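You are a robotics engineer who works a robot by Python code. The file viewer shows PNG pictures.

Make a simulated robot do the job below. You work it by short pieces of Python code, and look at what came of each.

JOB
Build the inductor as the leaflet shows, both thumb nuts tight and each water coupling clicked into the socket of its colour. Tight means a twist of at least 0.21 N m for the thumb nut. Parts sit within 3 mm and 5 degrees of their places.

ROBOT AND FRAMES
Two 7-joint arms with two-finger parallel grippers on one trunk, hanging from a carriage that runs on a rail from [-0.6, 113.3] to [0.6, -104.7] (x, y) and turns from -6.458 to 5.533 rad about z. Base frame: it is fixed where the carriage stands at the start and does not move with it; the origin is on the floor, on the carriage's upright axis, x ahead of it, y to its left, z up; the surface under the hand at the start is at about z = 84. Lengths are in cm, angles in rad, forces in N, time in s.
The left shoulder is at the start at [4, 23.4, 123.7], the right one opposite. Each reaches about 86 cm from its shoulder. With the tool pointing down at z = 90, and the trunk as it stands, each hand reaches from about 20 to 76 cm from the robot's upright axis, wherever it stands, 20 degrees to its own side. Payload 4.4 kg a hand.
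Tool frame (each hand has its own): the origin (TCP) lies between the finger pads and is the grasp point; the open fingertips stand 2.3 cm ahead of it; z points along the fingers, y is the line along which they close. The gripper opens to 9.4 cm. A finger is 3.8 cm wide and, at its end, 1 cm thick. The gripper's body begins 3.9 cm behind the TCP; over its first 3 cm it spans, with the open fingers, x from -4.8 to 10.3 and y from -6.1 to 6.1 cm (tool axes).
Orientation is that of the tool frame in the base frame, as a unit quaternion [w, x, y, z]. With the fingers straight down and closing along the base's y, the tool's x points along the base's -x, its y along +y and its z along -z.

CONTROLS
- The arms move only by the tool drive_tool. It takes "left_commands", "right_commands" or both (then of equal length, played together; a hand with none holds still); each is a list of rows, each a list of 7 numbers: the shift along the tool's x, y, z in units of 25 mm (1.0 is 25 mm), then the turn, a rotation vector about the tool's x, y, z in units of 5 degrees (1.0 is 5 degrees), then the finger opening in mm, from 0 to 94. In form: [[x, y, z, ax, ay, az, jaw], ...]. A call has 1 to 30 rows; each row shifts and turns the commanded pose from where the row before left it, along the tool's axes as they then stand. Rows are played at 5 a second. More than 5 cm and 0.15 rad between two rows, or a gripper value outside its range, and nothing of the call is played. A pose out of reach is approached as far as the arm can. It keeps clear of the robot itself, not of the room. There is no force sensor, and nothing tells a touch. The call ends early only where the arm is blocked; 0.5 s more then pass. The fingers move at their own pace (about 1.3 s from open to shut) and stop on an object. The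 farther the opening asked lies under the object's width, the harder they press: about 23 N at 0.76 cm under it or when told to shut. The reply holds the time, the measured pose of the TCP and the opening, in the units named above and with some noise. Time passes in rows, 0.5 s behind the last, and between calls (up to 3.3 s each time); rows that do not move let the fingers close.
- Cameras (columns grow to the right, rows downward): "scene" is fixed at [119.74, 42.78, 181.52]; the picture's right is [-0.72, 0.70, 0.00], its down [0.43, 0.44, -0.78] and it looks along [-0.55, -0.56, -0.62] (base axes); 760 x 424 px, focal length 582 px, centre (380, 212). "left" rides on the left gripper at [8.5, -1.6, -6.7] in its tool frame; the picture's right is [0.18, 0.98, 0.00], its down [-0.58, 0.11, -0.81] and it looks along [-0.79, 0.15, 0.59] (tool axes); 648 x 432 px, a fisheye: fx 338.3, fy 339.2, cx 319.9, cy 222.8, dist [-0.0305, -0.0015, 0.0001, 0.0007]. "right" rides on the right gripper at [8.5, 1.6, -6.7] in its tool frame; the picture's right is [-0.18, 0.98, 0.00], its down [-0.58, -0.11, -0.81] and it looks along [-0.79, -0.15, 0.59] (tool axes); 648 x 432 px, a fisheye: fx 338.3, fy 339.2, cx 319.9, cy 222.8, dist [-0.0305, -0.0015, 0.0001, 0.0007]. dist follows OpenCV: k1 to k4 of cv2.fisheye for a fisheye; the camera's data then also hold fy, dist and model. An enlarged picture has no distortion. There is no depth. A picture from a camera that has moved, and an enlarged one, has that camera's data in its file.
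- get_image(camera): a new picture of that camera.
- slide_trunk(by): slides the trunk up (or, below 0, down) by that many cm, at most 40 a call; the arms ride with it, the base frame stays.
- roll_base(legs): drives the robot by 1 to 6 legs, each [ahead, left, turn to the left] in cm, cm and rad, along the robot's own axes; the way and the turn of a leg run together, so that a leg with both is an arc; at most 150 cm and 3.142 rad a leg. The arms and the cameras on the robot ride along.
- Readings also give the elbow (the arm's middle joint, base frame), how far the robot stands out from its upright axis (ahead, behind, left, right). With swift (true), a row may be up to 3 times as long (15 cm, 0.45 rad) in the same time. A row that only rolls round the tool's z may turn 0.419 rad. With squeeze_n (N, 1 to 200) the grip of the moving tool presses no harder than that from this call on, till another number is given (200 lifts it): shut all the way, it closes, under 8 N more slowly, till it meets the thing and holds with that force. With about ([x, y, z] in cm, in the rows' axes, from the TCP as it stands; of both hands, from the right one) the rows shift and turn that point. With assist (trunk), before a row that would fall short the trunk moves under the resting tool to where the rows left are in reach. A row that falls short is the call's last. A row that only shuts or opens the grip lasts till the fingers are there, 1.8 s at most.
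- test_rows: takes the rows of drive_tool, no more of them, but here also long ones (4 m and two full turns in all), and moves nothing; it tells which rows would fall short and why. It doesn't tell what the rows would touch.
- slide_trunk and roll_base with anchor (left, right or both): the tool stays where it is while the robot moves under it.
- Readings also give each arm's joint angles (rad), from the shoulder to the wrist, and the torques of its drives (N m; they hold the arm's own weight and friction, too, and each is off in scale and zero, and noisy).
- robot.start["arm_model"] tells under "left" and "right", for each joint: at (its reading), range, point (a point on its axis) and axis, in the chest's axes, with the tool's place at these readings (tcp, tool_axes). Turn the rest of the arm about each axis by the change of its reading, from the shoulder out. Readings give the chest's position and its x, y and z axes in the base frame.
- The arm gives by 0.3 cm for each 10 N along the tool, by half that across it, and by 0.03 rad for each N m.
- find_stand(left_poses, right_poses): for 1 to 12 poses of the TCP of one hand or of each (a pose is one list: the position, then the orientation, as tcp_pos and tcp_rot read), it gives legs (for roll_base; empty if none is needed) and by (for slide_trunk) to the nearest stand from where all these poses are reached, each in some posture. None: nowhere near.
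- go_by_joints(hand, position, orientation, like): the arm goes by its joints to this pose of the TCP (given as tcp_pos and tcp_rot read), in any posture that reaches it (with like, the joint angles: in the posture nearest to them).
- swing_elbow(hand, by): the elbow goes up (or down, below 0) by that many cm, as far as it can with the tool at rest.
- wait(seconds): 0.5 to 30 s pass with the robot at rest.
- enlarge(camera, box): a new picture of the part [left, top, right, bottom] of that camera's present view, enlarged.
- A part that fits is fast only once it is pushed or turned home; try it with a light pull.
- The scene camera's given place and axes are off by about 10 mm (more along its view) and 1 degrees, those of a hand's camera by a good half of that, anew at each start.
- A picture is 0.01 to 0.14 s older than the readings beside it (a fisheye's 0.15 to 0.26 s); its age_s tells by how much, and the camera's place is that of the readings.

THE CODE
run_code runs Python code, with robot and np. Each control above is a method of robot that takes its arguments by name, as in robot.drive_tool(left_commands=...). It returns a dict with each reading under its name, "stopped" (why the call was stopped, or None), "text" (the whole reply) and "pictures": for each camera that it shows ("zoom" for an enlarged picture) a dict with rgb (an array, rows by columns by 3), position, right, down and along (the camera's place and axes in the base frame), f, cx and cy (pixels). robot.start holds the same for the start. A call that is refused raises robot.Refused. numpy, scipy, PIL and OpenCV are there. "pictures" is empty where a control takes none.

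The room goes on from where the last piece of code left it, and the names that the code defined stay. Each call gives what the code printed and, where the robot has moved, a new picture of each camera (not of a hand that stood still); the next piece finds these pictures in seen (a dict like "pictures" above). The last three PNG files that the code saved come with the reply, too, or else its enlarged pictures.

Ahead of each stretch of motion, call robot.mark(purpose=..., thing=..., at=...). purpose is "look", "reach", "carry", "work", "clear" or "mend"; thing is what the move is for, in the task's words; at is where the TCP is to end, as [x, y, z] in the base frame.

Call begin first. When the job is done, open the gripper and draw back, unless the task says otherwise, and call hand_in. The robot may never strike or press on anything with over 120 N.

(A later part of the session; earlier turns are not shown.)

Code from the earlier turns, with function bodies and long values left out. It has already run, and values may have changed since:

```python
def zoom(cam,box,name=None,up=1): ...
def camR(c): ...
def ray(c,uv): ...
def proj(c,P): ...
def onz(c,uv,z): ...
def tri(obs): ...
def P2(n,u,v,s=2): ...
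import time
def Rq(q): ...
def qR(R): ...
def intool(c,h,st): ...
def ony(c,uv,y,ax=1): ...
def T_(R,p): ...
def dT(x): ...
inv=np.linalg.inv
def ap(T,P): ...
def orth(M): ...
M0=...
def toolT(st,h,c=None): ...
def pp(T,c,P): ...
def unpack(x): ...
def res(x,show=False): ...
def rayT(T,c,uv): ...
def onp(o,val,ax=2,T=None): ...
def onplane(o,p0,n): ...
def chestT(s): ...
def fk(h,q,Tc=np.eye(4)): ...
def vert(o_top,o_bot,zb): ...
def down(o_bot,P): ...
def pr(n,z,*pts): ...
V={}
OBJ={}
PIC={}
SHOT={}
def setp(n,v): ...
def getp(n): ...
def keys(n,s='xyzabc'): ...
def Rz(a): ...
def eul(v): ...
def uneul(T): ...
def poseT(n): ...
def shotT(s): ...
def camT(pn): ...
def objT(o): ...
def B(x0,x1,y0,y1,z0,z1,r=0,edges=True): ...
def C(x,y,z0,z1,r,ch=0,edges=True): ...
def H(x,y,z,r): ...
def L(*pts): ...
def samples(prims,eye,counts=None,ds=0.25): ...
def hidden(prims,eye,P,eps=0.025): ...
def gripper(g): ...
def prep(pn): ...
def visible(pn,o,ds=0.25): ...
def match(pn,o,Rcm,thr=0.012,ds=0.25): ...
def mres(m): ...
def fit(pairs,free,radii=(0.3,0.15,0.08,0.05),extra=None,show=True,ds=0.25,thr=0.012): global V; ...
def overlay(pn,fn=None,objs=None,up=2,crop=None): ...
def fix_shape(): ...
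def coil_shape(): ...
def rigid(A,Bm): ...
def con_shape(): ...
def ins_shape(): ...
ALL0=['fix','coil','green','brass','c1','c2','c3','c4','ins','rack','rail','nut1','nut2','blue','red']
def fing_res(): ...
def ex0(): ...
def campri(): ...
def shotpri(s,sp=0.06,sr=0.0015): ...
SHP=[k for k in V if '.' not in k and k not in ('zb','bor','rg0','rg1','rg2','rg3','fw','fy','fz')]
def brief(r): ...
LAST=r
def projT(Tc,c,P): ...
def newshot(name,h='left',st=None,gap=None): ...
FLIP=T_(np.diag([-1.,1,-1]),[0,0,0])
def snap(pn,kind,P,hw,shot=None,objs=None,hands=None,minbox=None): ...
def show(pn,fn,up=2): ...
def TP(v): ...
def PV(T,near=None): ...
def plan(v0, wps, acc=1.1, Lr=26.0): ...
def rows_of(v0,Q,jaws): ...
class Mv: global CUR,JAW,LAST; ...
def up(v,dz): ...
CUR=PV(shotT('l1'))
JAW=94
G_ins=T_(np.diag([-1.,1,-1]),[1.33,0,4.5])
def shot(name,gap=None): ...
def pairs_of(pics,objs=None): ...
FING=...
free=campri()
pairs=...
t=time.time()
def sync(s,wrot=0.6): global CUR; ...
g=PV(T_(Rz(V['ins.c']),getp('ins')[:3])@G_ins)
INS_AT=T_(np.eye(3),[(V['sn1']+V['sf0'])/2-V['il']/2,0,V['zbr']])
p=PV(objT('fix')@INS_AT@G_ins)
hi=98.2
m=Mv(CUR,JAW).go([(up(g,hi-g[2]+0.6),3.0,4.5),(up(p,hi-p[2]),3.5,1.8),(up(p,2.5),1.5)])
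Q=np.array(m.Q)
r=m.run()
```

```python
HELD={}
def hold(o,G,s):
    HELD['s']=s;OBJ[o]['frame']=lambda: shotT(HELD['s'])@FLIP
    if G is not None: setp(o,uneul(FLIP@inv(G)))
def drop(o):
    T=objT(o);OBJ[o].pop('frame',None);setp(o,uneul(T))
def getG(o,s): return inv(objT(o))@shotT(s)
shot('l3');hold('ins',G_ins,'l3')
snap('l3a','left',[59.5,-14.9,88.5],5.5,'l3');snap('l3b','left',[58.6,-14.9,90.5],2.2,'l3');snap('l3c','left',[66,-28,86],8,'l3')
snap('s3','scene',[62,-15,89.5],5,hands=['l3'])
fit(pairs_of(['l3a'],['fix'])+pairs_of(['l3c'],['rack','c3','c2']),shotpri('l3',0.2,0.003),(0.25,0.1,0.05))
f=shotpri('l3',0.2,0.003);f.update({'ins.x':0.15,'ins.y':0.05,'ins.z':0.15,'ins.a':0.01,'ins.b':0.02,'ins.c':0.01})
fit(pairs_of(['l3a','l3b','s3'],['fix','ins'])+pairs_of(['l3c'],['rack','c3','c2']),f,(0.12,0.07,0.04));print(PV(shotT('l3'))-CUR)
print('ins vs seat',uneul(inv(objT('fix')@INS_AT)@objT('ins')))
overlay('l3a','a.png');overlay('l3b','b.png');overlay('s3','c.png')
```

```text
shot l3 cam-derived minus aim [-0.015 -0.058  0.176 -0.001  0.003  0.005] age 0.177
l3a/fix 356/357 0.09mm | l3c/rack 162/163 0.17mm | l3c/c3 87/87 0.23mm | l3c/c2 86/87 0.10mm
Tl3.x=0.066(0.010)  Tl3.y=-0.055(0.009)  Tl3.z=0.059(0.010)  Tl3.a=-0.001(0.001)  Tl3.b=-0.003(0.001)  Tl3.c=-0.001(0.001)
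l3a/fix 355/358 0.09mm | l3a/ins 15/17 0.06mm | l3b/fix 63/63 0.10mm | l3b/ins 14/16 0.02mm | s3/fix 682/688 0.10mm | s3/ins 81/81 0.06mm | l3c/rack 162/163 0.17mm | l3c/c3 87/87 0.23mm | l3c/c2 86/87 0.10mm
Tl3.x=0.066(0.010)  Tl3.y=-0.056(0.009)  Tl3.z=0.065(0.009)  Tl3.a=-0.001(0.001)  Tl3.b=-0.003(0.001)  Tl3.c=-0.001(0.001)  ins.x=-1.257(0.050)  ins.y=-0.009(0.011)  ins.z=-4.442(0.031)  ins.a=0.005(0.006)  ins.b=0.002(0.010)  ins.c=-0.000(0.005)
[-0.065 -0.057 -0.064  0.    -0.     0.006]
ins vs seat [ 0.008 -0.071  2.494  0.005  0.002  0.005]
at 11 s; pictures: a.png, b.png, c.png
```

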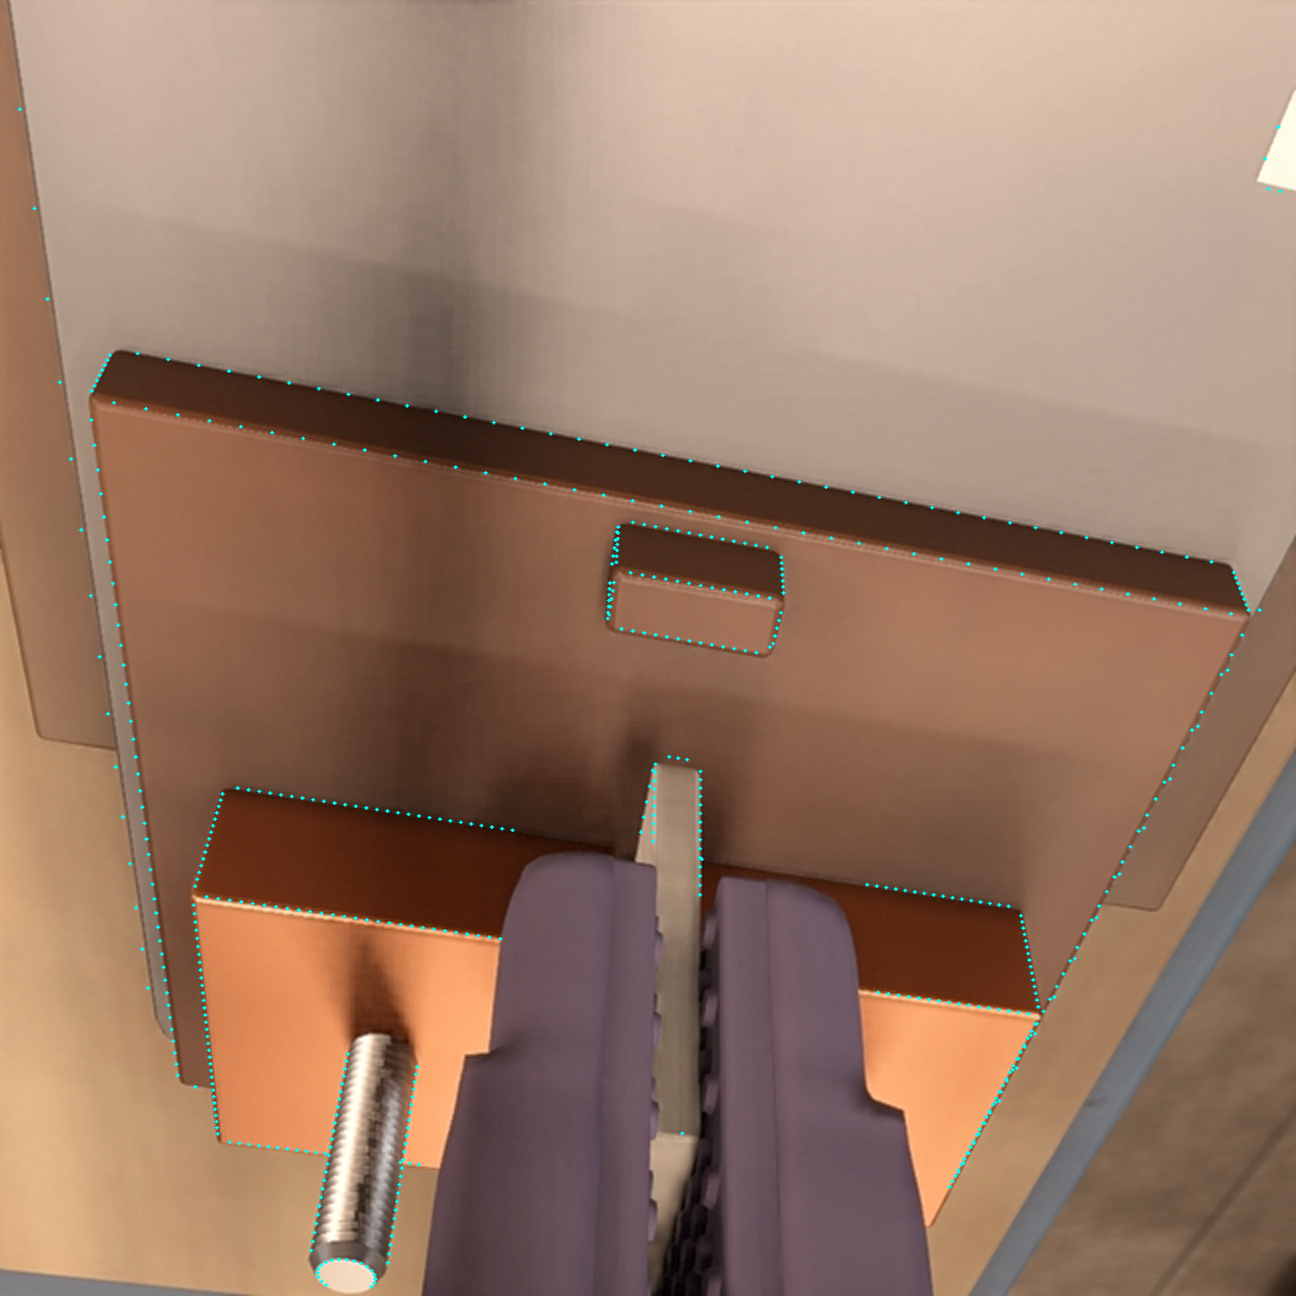

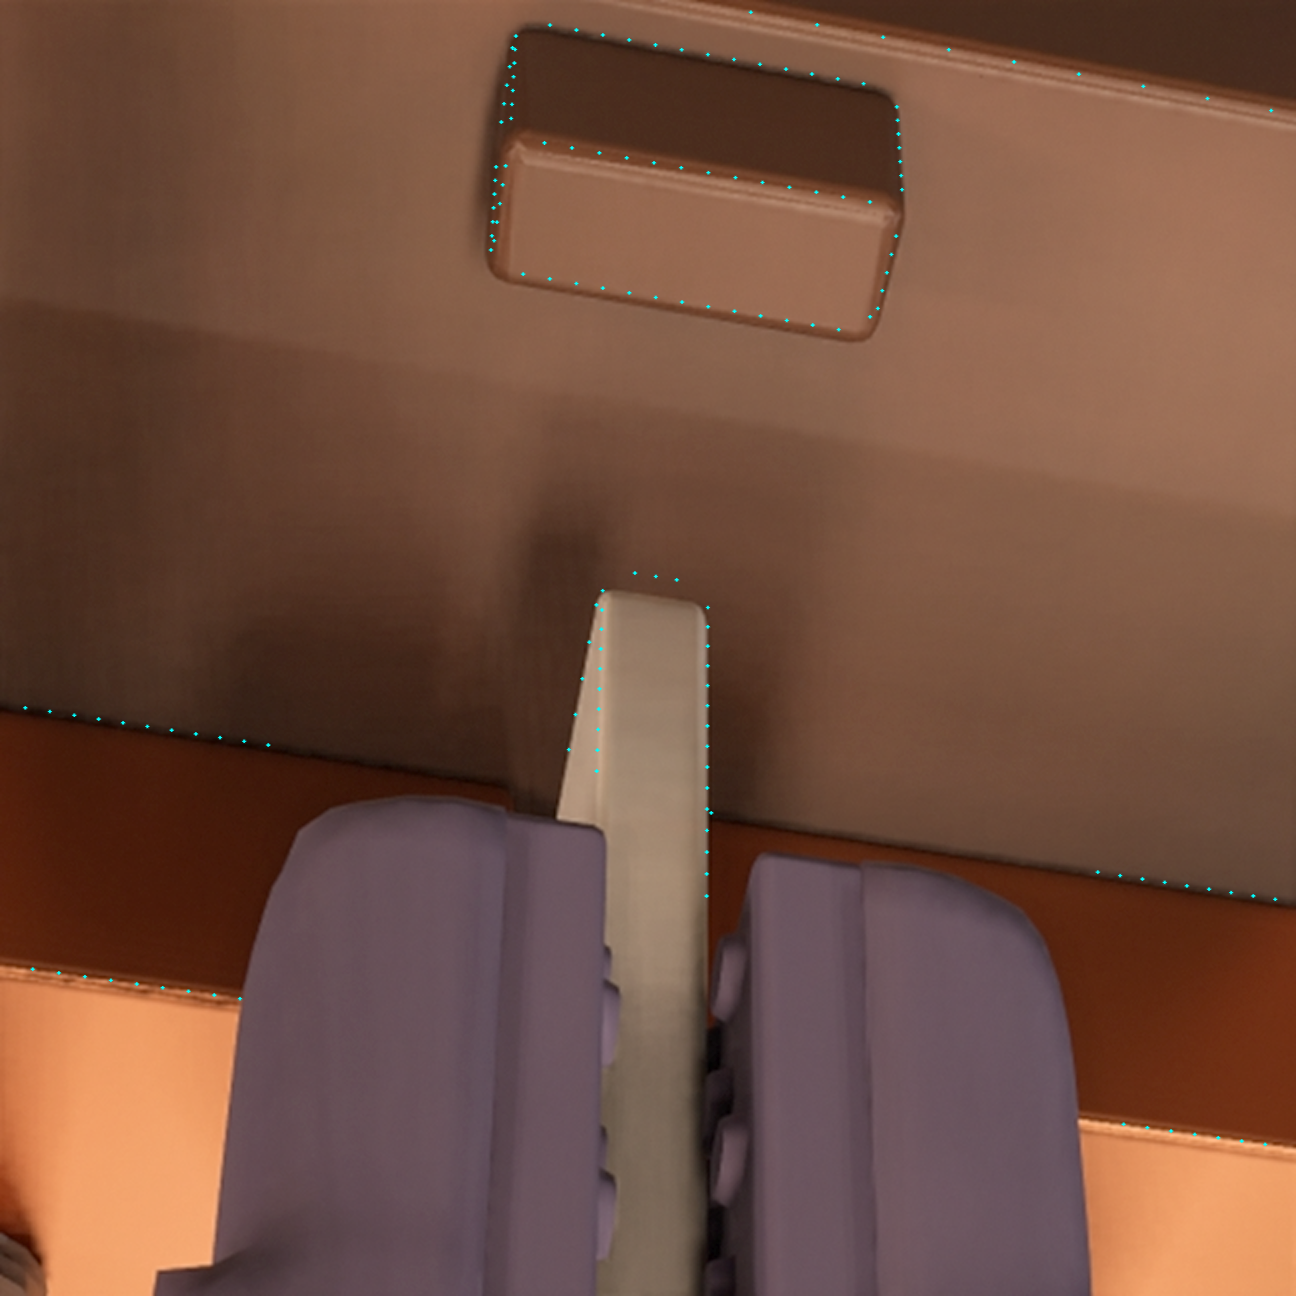

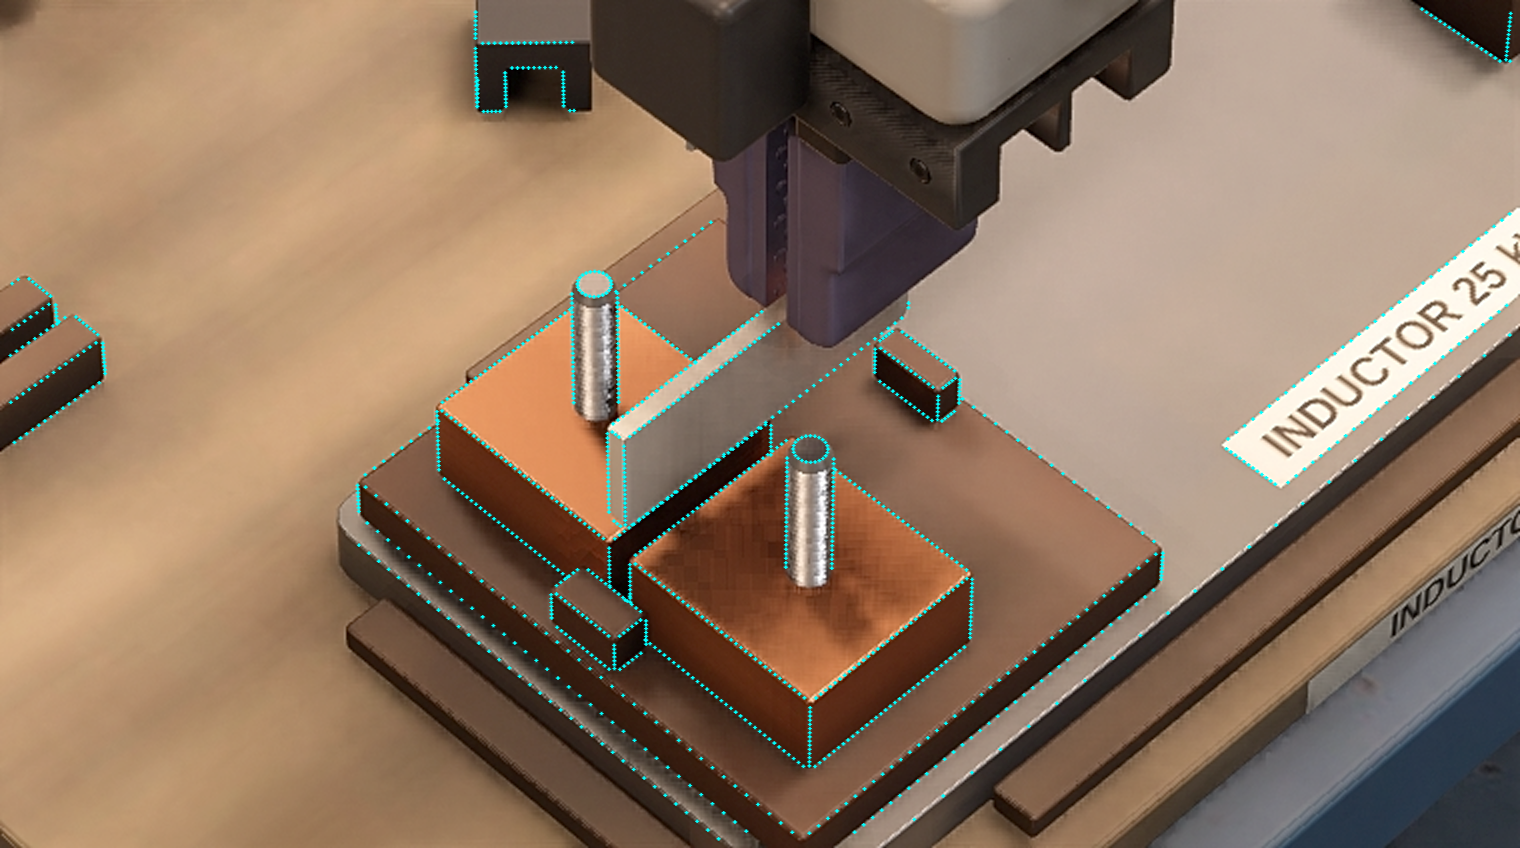

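```python
sync('l3',1.0)
G=getG('ins','l3');p=PV(objT('fix')@INS_AT@G);print(CUR,p)
m=Mv(CUR,JAW).go([(up(p,2.1),0.4,0.2),(up(p,0.0),0.6)],acc=0.6)
r=m.run()
shot('l4');HELD['s']='l4'
snap('l4a','left',[59.5,-14.9,88.5],5.5,'l4');snap('s4','scene',[62,-15,89.5],5,hands=['l4'])
fit(pairs_of(['l4a'],['fix']),shotpri('l4',0.2,0.004),(0.25,0.1,0.05))
f=shotpri('l4',0.2,0.004);f.update({'ins.x':0.1,'ins.y':0.03,'ins.z':0.1,'ins.a':0.01,'ins.b':0.02,'ins.c':0.01})
fit(pairs_of(['l4a','s4'],['fix','ins']),f,(0.12,0.07,0.04));print(PV(shotT('l4'))-CUR)
print('ins vs seat',uneul(inv(objT('fix')@INS_AT)@objT('ins')))
overlay('l4a','a.png');overlay('s4','c.png')
```

```text
[ 59.783 -14.925  94.206   0.     -0.      0.012] [ 59.764 -14.84   91.715  -0.005  -0.002   0.007]
t 12.7 rows 6 stopped None | aim [ 59.764 -14.84   91.715  -0.005  -0.002   0.007] read-aim [ 0.076 -0.05   0.115  0.001  0.004 -0.007] gap 0.38
   q [0.951, 0.82, -1.239, 1.599, 1.161, -1.445, 1.077] tau [19.01, 7.46, 11.56, 2.27, -0.14, -0.27, -0.13] elbow [41.91, 12.33, 113.51] chest z 128.72
shot l4 cam-derived minus aim [ 0.06   0.016  0.276  0.002  0.005 -0.003] age 0.198
l4a/fix 324/326 0.09mm
Tl4.x=0.032(0.013)  Tl4.y=0.037(0.013)  Tl4.z=-0.336(0.012)  Tl4.a=0.000(0.002)  Tl4.b=-0.000(0.003)  Tl4.c=0.002(0.002)
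l4a/fix 324/326 0.09mm | l4a/ins 11/12 0.08mm | s4/fix 646/649 0.10mm | s4/ins 57/57 0.05mm
Tl4.x=0.031(0.012)  Tl4.y=0.040(0.012)  Tl4.z=-0.332(0.012)  Tl4.a=0.000(0.002)  Tl4.b=-0.001(0.003)  Tl4.c=0.003(0.002)  ins.x=-1.242(0.052)  ins.y=0.004(0.016)  ins.z=-4.584(0.049)  ins.a=0.004(0.008)  ins.b=0.004(0.010)  ins.c=0.001(0.006)
[-0.03   0.04   0.332  0.002  0.005 -0.006]
ins vs seat [-0.035  0.069  0.195  0.002  0.006 -0.004]
at 13 s; pictures: scene, left, a.png, c.png
```

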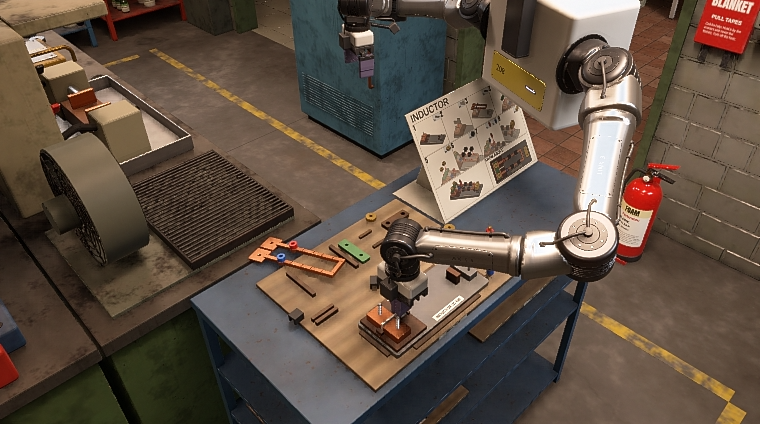

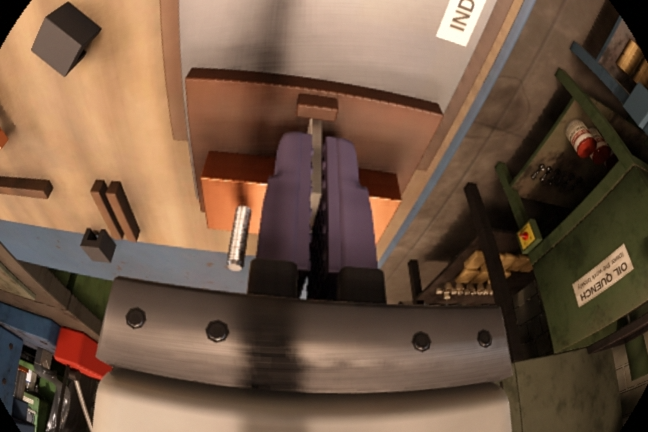

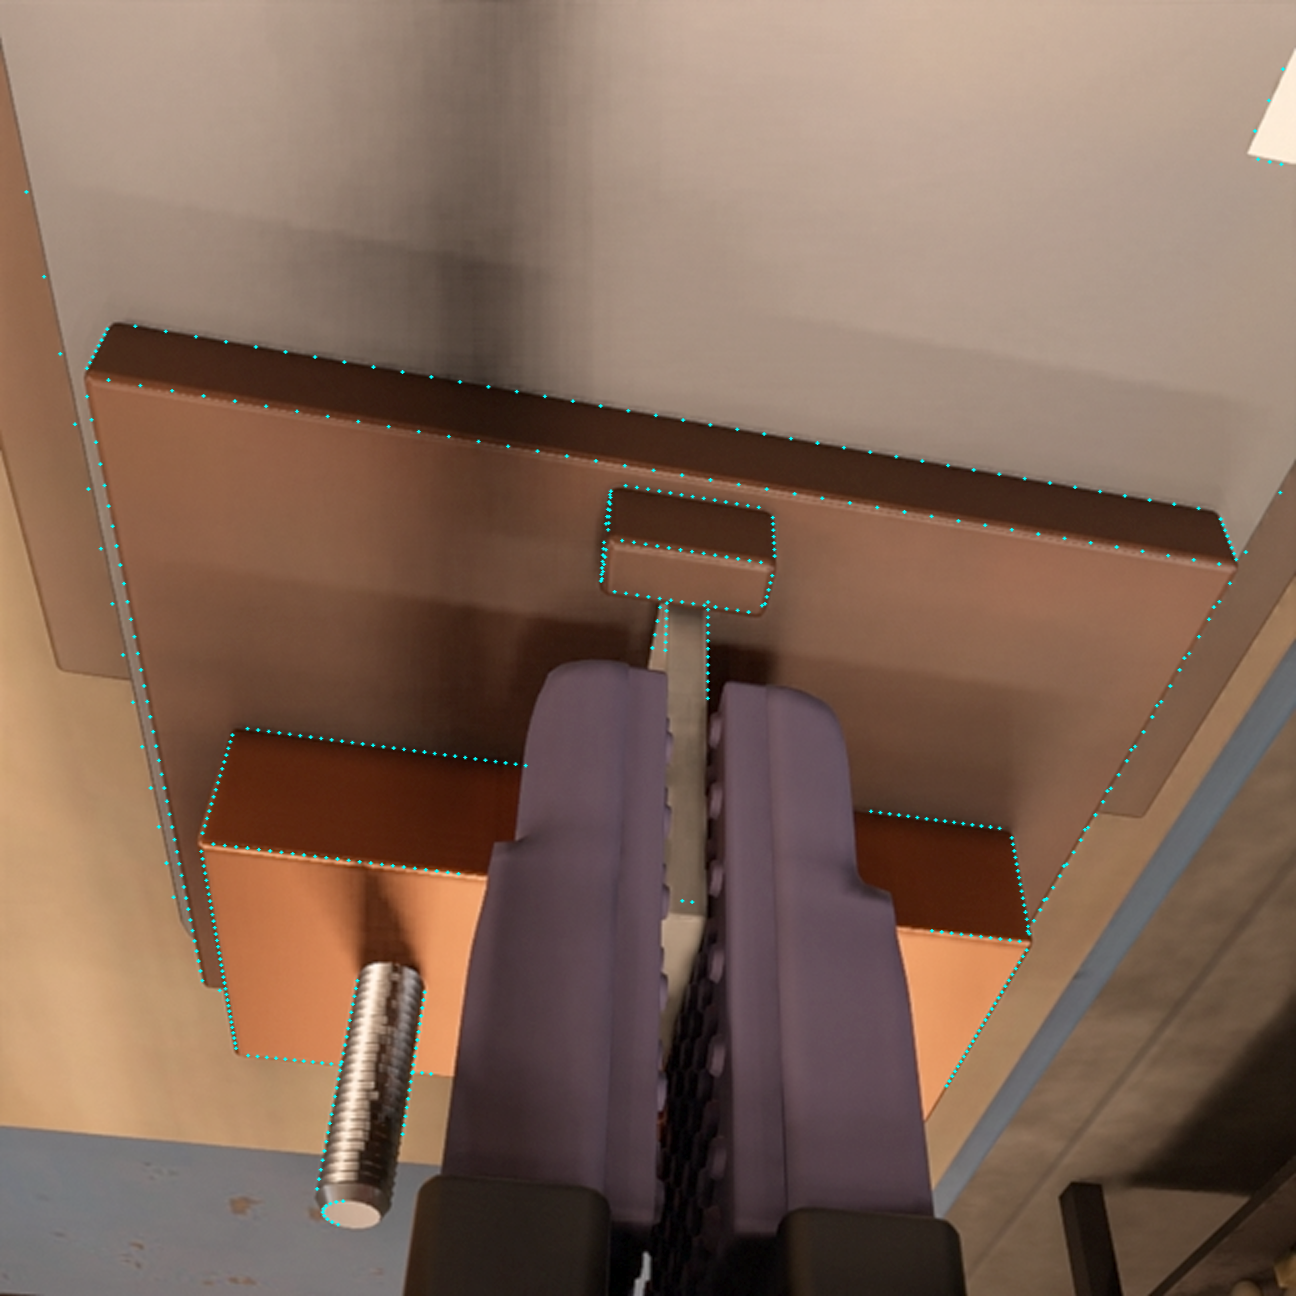

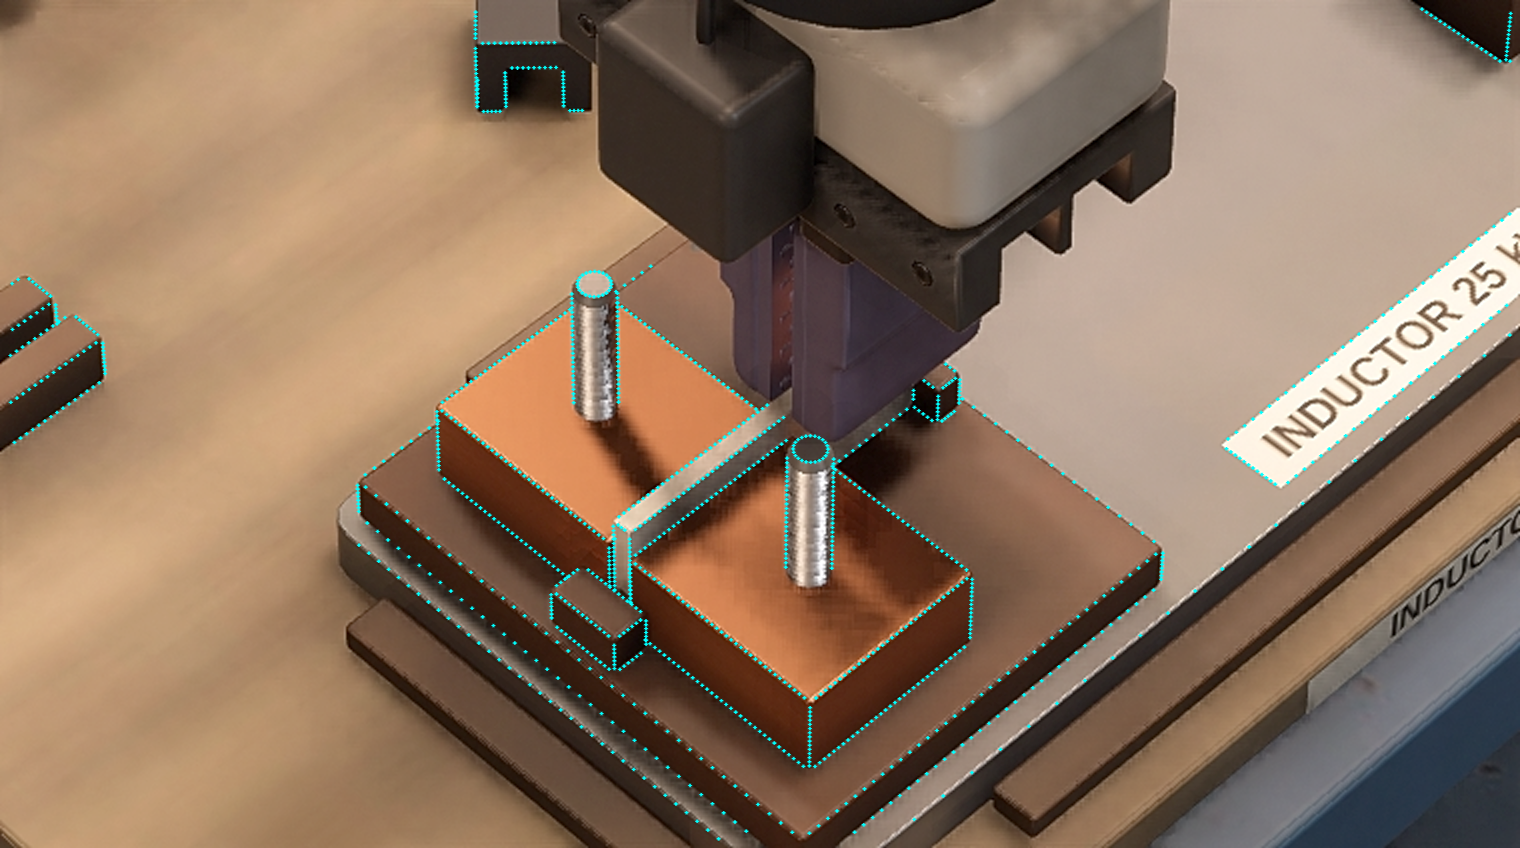

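```python
shot('l5');HELD['s']='l5'
snap('l5a','left',[59.5,-14.9,88.5],5.5,'l5');snap('s5','scene',[62,-15,89.5],5,hands=['l5'])
fit(pairs_of(['l5a'],['fix']),shotpri('l5',0.2,0.004),(0.35,0.15,0.05))
f=shotpri('l5',0.2,0.004);f.update({'ins.x':0.1,'ins.y':0.03,'ins.z':0.1,'ins.a':0.01,'ins.b':0.02,'ins.c':0.01})
fit(pairs_of(['l5a','s5'],['fix','ins']),f,(0.12,0.07,0.04));print(PV(shotT('l5'))-CUR)
print('ins vs seat',uneul(inv(objT('fix')@INS_AT)@objT('ins')))
```

```text
shot l5 cam-derived minus aim [ 0.06   0.016  0.276  0.002  0.005 -0.003] age 0.198
l5a/fix 323/326 0.09mm
Tl5.x=0.032(0.013)  Tl5.y=0.037(0.013)  Tl5.z=-0.336(0.012)  Tl5.a=-0.000(0.002)  Tl5.b=-0.000(0.003)  Tl5.c=0.002(0.002)
l5a/fix 324/326 0.09mm | l5a/ins 12/13 0.05mm | s5/fix 647/648 0.10mm | s5/ins 58/58 0.04mm
Tl5.x=0.031(0.012)  Tl5.y=0.038(0.012)  Tl5.z=-0.336(0.012)  Tl5.a=0.000(0.002)  Tl5.b=-0.000(0.003)  Tl5.c=0.003(0.002)  ins.x=-1.240(0.047)  ins.y=0.004(0.015)  ins.z=-4.618(0.045)  ins.a=0.006(0.008)  ins.b=-0.000(0.010)  ins.c=0.001(0.005)
[-0.03   0.039  0.336  0.002  0.005 -0.006]
ins vs seat [-0.036  0.069  0.166  0.004  0.002 -0.004]
at 13 s; pictures: 072_zoom.png, 073_zoom.png
```

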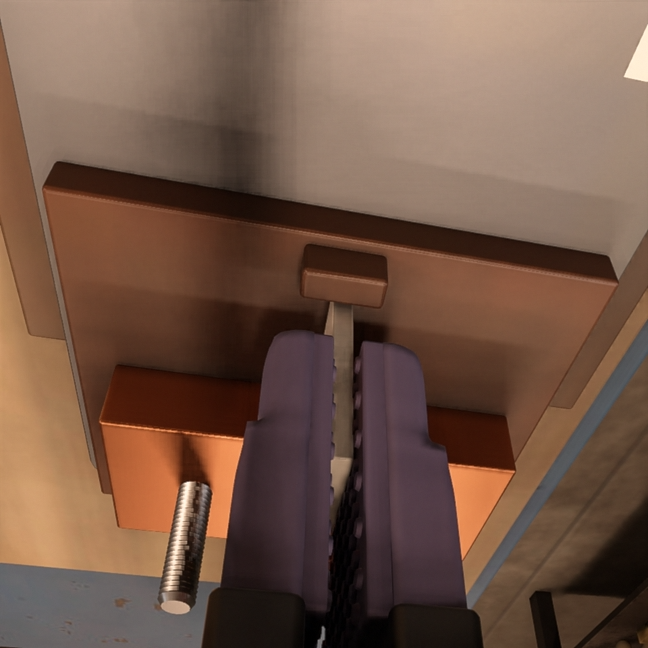

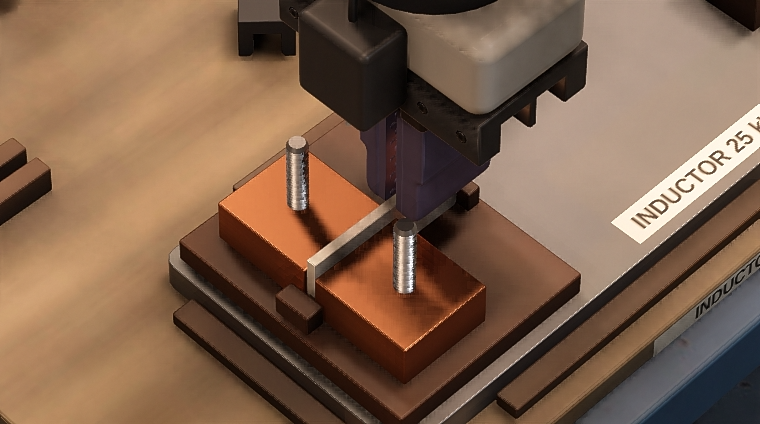

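```python
r=robot.wait(seconds=0.5);LAST=r;print(r['time_s'],PV(toolT(r,'left'))-CUR,r['left_joint angles'],r['left_joint torques'])
shot('l5');HELD['s']='l5';setp('ins',[-1.257,0,-4.44,0.004,0.002,0])
snap('l5a','left',[59.5,-14.9,88.5],5.5,'l5');snap('s5','scene',[62,-15,89.5],5,hands=['l5'])
fit(pairs_of(['l5a'],['fix']),shotpri('l5',0.2,0.004),(0.35,0.15,0.05))
f=shotpri('l5',0.2,0.004);f.update({'ins.x':0.1,'ins.y':0.03,'ins.z':0.1,'ins.a':0.01,'ins.b':0.02,'ins.c':0.01})
fit(pairs_of(['l5a','s5'],['fix','ins']),f,(0.12,0.07,0.04));print(PV(shotT('l5'))-CUR)
print('ins vs seat',uneul(inv(objT('fix')@INS_AT)@objT('ins')))
overlay('s5','c.png')
```

```text
13.2 [ 0.086 -0.06   0.115  0.001  0.004 -0.007] [0.951, 0.82, -1.239, 1.599, 1.161, -1.447, 1.077] [19.66, 8.4, 12.0, 2.87, -0.05, -0.25, 0.03]
shot l5 cam-derived minus aim [ 0.064  0.023  0.28   0.003  0.006 -0.003] age 0.176
l5a/fix 321/322 0.09mm
Tl5.x=0.031(0.012)  Tl5.y=0.038(0.012)  Tl5.z=-0.045(0.012)  Tl5.a=0.001(0.002)  Tl5.b=0.000(0.003)  Tl5.c=0.003(0.002)
l5a/fix 320/322 0.09mm | l5a/ins 8/9 0.05mm | s5/fix 644/645 0.09mm | s5/ins 55/55 0.04mm
Tl5.x=0.032(0.012)  Tl5.y=0.036(0.012)  Tl5.z=-0.043(0.012)  Tl5.a=0.001(0.002)  Tl5.b=-0.000(0.003)  Tl5.c=0.002(0.002)  ins.x=-1.251(0.052)  ins.y=-0.004(0.017)  ins.z=-4.418(0.031)  ins.a=0.005(0.008)  ins.b=-0.001(0.010)  ins.c=-0.001(0.006)
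[-0.032  0.036  0.043  0.003  0.006 -0.005]
ins vs seat [-0.052  0.059  0.074  0.003  0.003 -0.006]
at 13 s; pictures: scene, c.png
```

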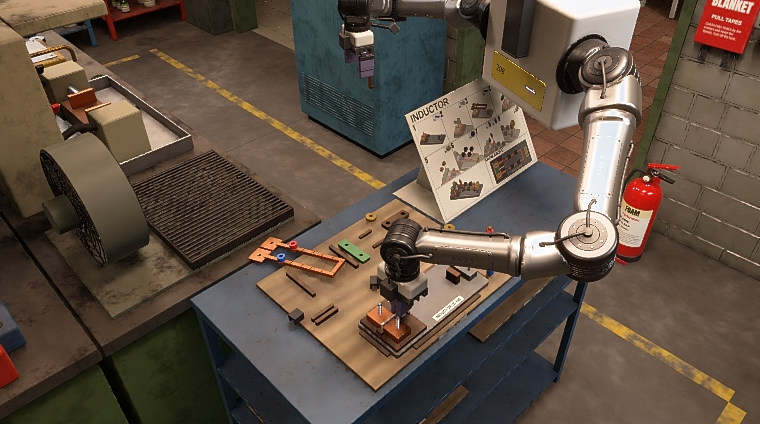

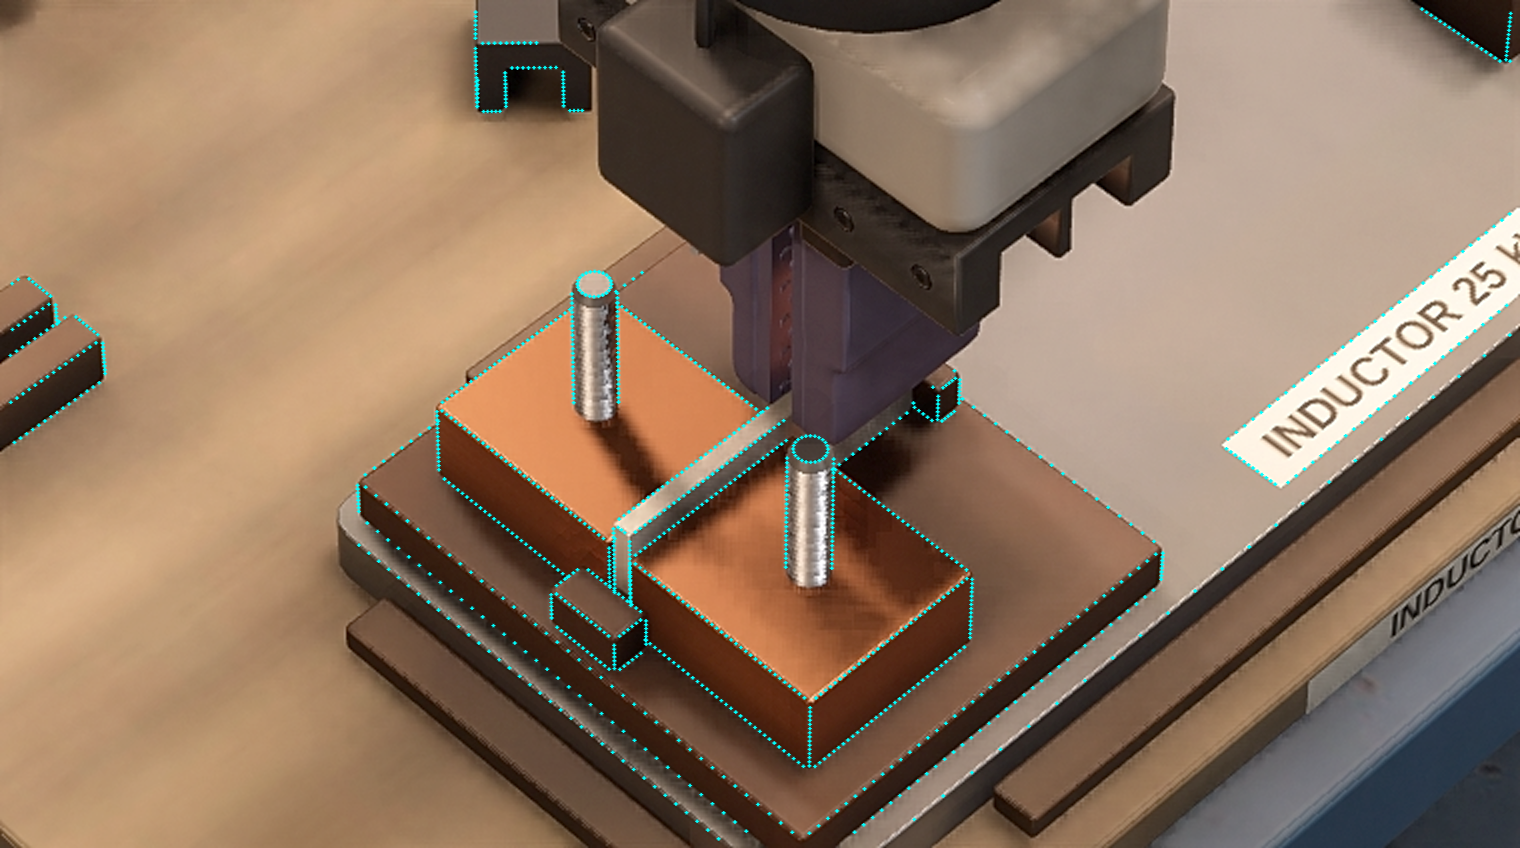

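```python
sync('l5',0.5);drop('ins');V['ins.z']-=0.05
G_coil=T_(np.diag([-1.,1,-1]),[-10.3,0,2.3+0.15])
g=PV(objT('coil')@G_coil);print('coil grasp',g)
for sx in (1,-1):
    for y in (3.07,3.8,4.8,-3.07,-3.8,-4.8): print(sx,y,ap(TP(g),[sx*1.9,y,2.3]))
e=up(CUR,8.0);e[3:5]=0
robot.mark(purpose='clear',thing='insulator',at=list(e[:3]))
m=Mv(CUR,JAW).grip(12).go([(e,3.0)],jaw=76);r=m.run()
robot.mark(purpose='reach',thing='coil',at=list(g[:3]))
r=robot.roll_base(legs=[[0,0,-0.38]]);LAST=r;brief(r);CUR=PV(toolT(r,'left'));print(CUR)
```

```text
coil grasp [ 63.017 -45.796  87.702   0.033   0.097  -1.219]
1 3.07 [ 65.242 -42.737  85.7  ]
1 3.8 [ 65.928 -42.487  85.724]
1 4.8 [ 66.867 -42.146  85.757]
1 -3.07 [ 59.475 -44.834  85.498]
1 -3.8 [ 58.79  -45.083  85.474]
1 -4.8 [ 57.85  -45.425  85.441]
-1 3.07 [ 66.546 -46.287  85.331]
-1 3.8 [ 67.232 -46.037  85.355]
-1 4.8 [ 68.171 -45.696  85.387]
-1 -3.07 [ 60.779 -48.384  85.129]
-1 -3.8 [ 60.094 -48.633  85.105]
-1 -4.8 [ 59.154 -48.975  85.072]
t 15.5 rows 7 stopped None | aim [ 59.732 -14.804  99.758  -0.      0.      0.004] read-aim [-0.002 -0.006 -0.038  0.006 -0.004 -0.002] gap 7.58
   q [1.042, 0.862, -1.178, 1.71, 1.232, -1.595, 1.119] tau [19.52, 6.6, 13.22, 2.46, 0.12, -0.17, -0.02] elbow [42.64, 13.11, 116.19] chest z 128.71
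t 17.2 stopped None
  left_tcp_pos [59.17, -38.06, 99.83]
  left_tcp_rot [0.0, 0.191, 0.982, 0.001]
  left_finger_gap 7.58
  left_joint angles [1.044, 0.862, -1.178, 1.709, 1.232, -1.595, 1.119]
  left_joint torques [19.88, 7.81, 14.26, 3.73, 0.17, -0.01, -0.05]
  left_elbow [54.02, -5.89, 116.68]
  right_tcp_pos [2.28, -74.5, 114.98]
  right_elbow [-28.16, -78.24, 119.95]
  robot x, y, heading [0.19, -24.96, -0.726]
  chest position [0.2, -24.76, 128.72]
[ 59.17  -38.06   99.83    0.002   0.     -0.384]
at 17 s; pictures: scene, right, left
```

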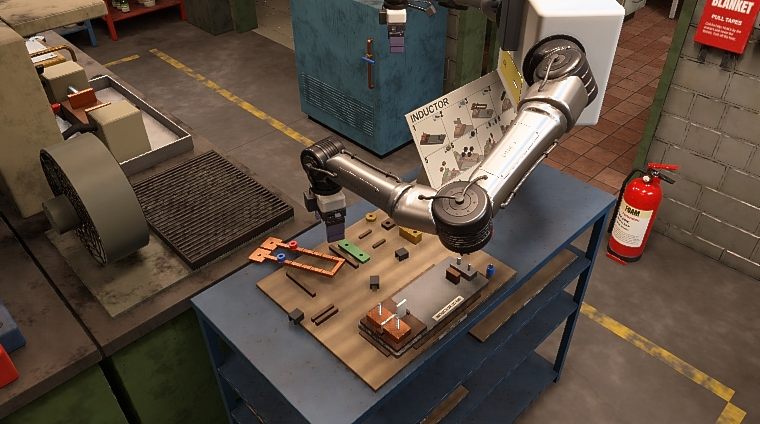

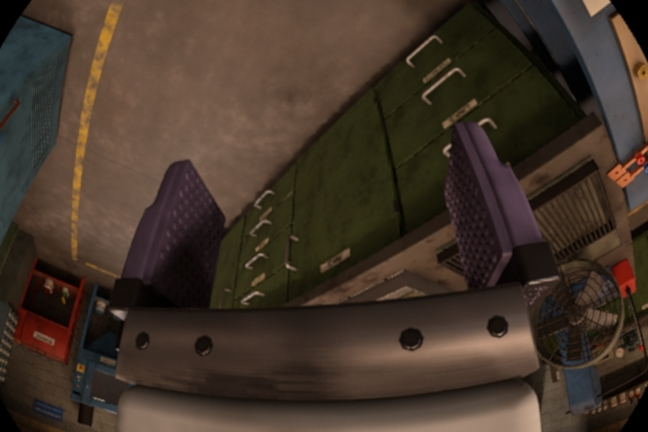

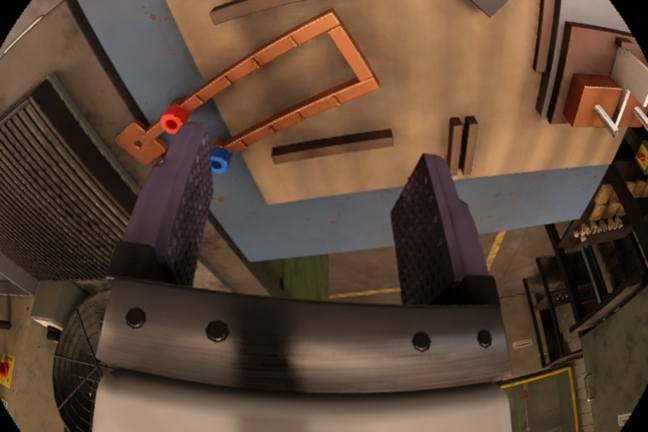

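```python
shot('l6')
OBJ['rail2']=dict(shape=lambda:[B(-0.48,0.48,-5,5,0,1.0)]);q=onp(('sA',577,562),86.2,T=camT('sA'));print(q);setp('rail2',[q[0],-38.9,85.195,0,0,0.006]);ALL0.append('rail2')
PIC['sA']['objs'].append('rail2');PIC['r3']['objs'].append('rail2')
fit([('sA','rail2'),('r3','rail2')],{k:0.3 for k in keys('rail2','xy')},(0.3,0.1,0.05))
snap('l6a','left',[62,-43,86],8,'l6');snap('l6b','left',[63,-18,89],6,'l6');snap('s6','scene',[62,-15,89.5],5,hands=['l6'])
fit(pairs_of(['l6a','l6b'],['fix','coil','rail','rail2','c2','rack']),shotpri('l6',0.2,0.004),(0.3,0.15,0.05));print(PV(shotT('l6'))-CUR)
fit([('s6','ins'),('l6b','ins')],{k:0.1 if k[-1] in 'xyz' else 0.02 for k in keys('ins')},(0.1,0.05));print('ins vs seat',uneul(inv(objT('fix')@INS_AT)@objT('ins')))
Tq=inv(objT('coil'))@camT('l1b')
for u,v in [(739,640),(882,550),(1015,470),(1185,366),(935,910),(1071,840),(1196,777)]:
    print(onp(('l1b',u,v),V['lh']+0.12,T=Tq))
overlay('l6a','a.png');overlay('s6','b.png')
```

```text
shot l6 cam-derived minus aim [ 0.024 -0.137  0.042  0.002 -0.003 -0.002] age 0.192
[ 68.18  -43.782  86.2  ]
sA/rail2 126/126 0.18mm | r3/rail2 144/144 0.38mm
rail2.x=68.140(0.008)  rail2.y=-38.856(0.015)
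l6a/coil 410/415 0.10mm | l6a/rail 78/102 0.04mm | l6a/rail2 103/103 0.56mm | l6b/fix 406/491 0.16mm | l6b/rail 7/7 0.31mm | l6b/rail2 18/18 0.25mm | l6b/c2 83/87 0.19mm | l6b/rack 134/134 0.30mm
Tl6.x=-0.019(0.015)  Tl6.y=-0.250(0.011)  Tl6.z=0.152(0.009)  Tl6.a=0.002(0.001)  Tl6.b=0.003(0.001)  Tl6.c=0.002(0.000)
[-0.076 -0.239 -0.153  0.    -0.    -0.005]
s6/ins 118/121 0.03mm | l6b/ins 107/108 0.16mm
ins.x=58.491(0.013)  ins.y=-14.834(0.018)  ins.z=87.377(0.013)  ins.a=-0.002(0.005)  ins.b=-0.001(0.004)  ins.c=0.002(0.003)
ins vs seat [-0.026  0.043  0.107 -0.002 -0.001 -0.004]
[-9.483 -2.588  1.054]
[-12.472  -2.613   1.054]
[-15.005  -2.593   1.054]
[-17.997  -2.588   1.054]
[-9.468  2.648  1.054]
[-12.461   2.624   1.054]
[-15.005   2.622   1.054]
at 17 s; pictures: a.png, b.png
```

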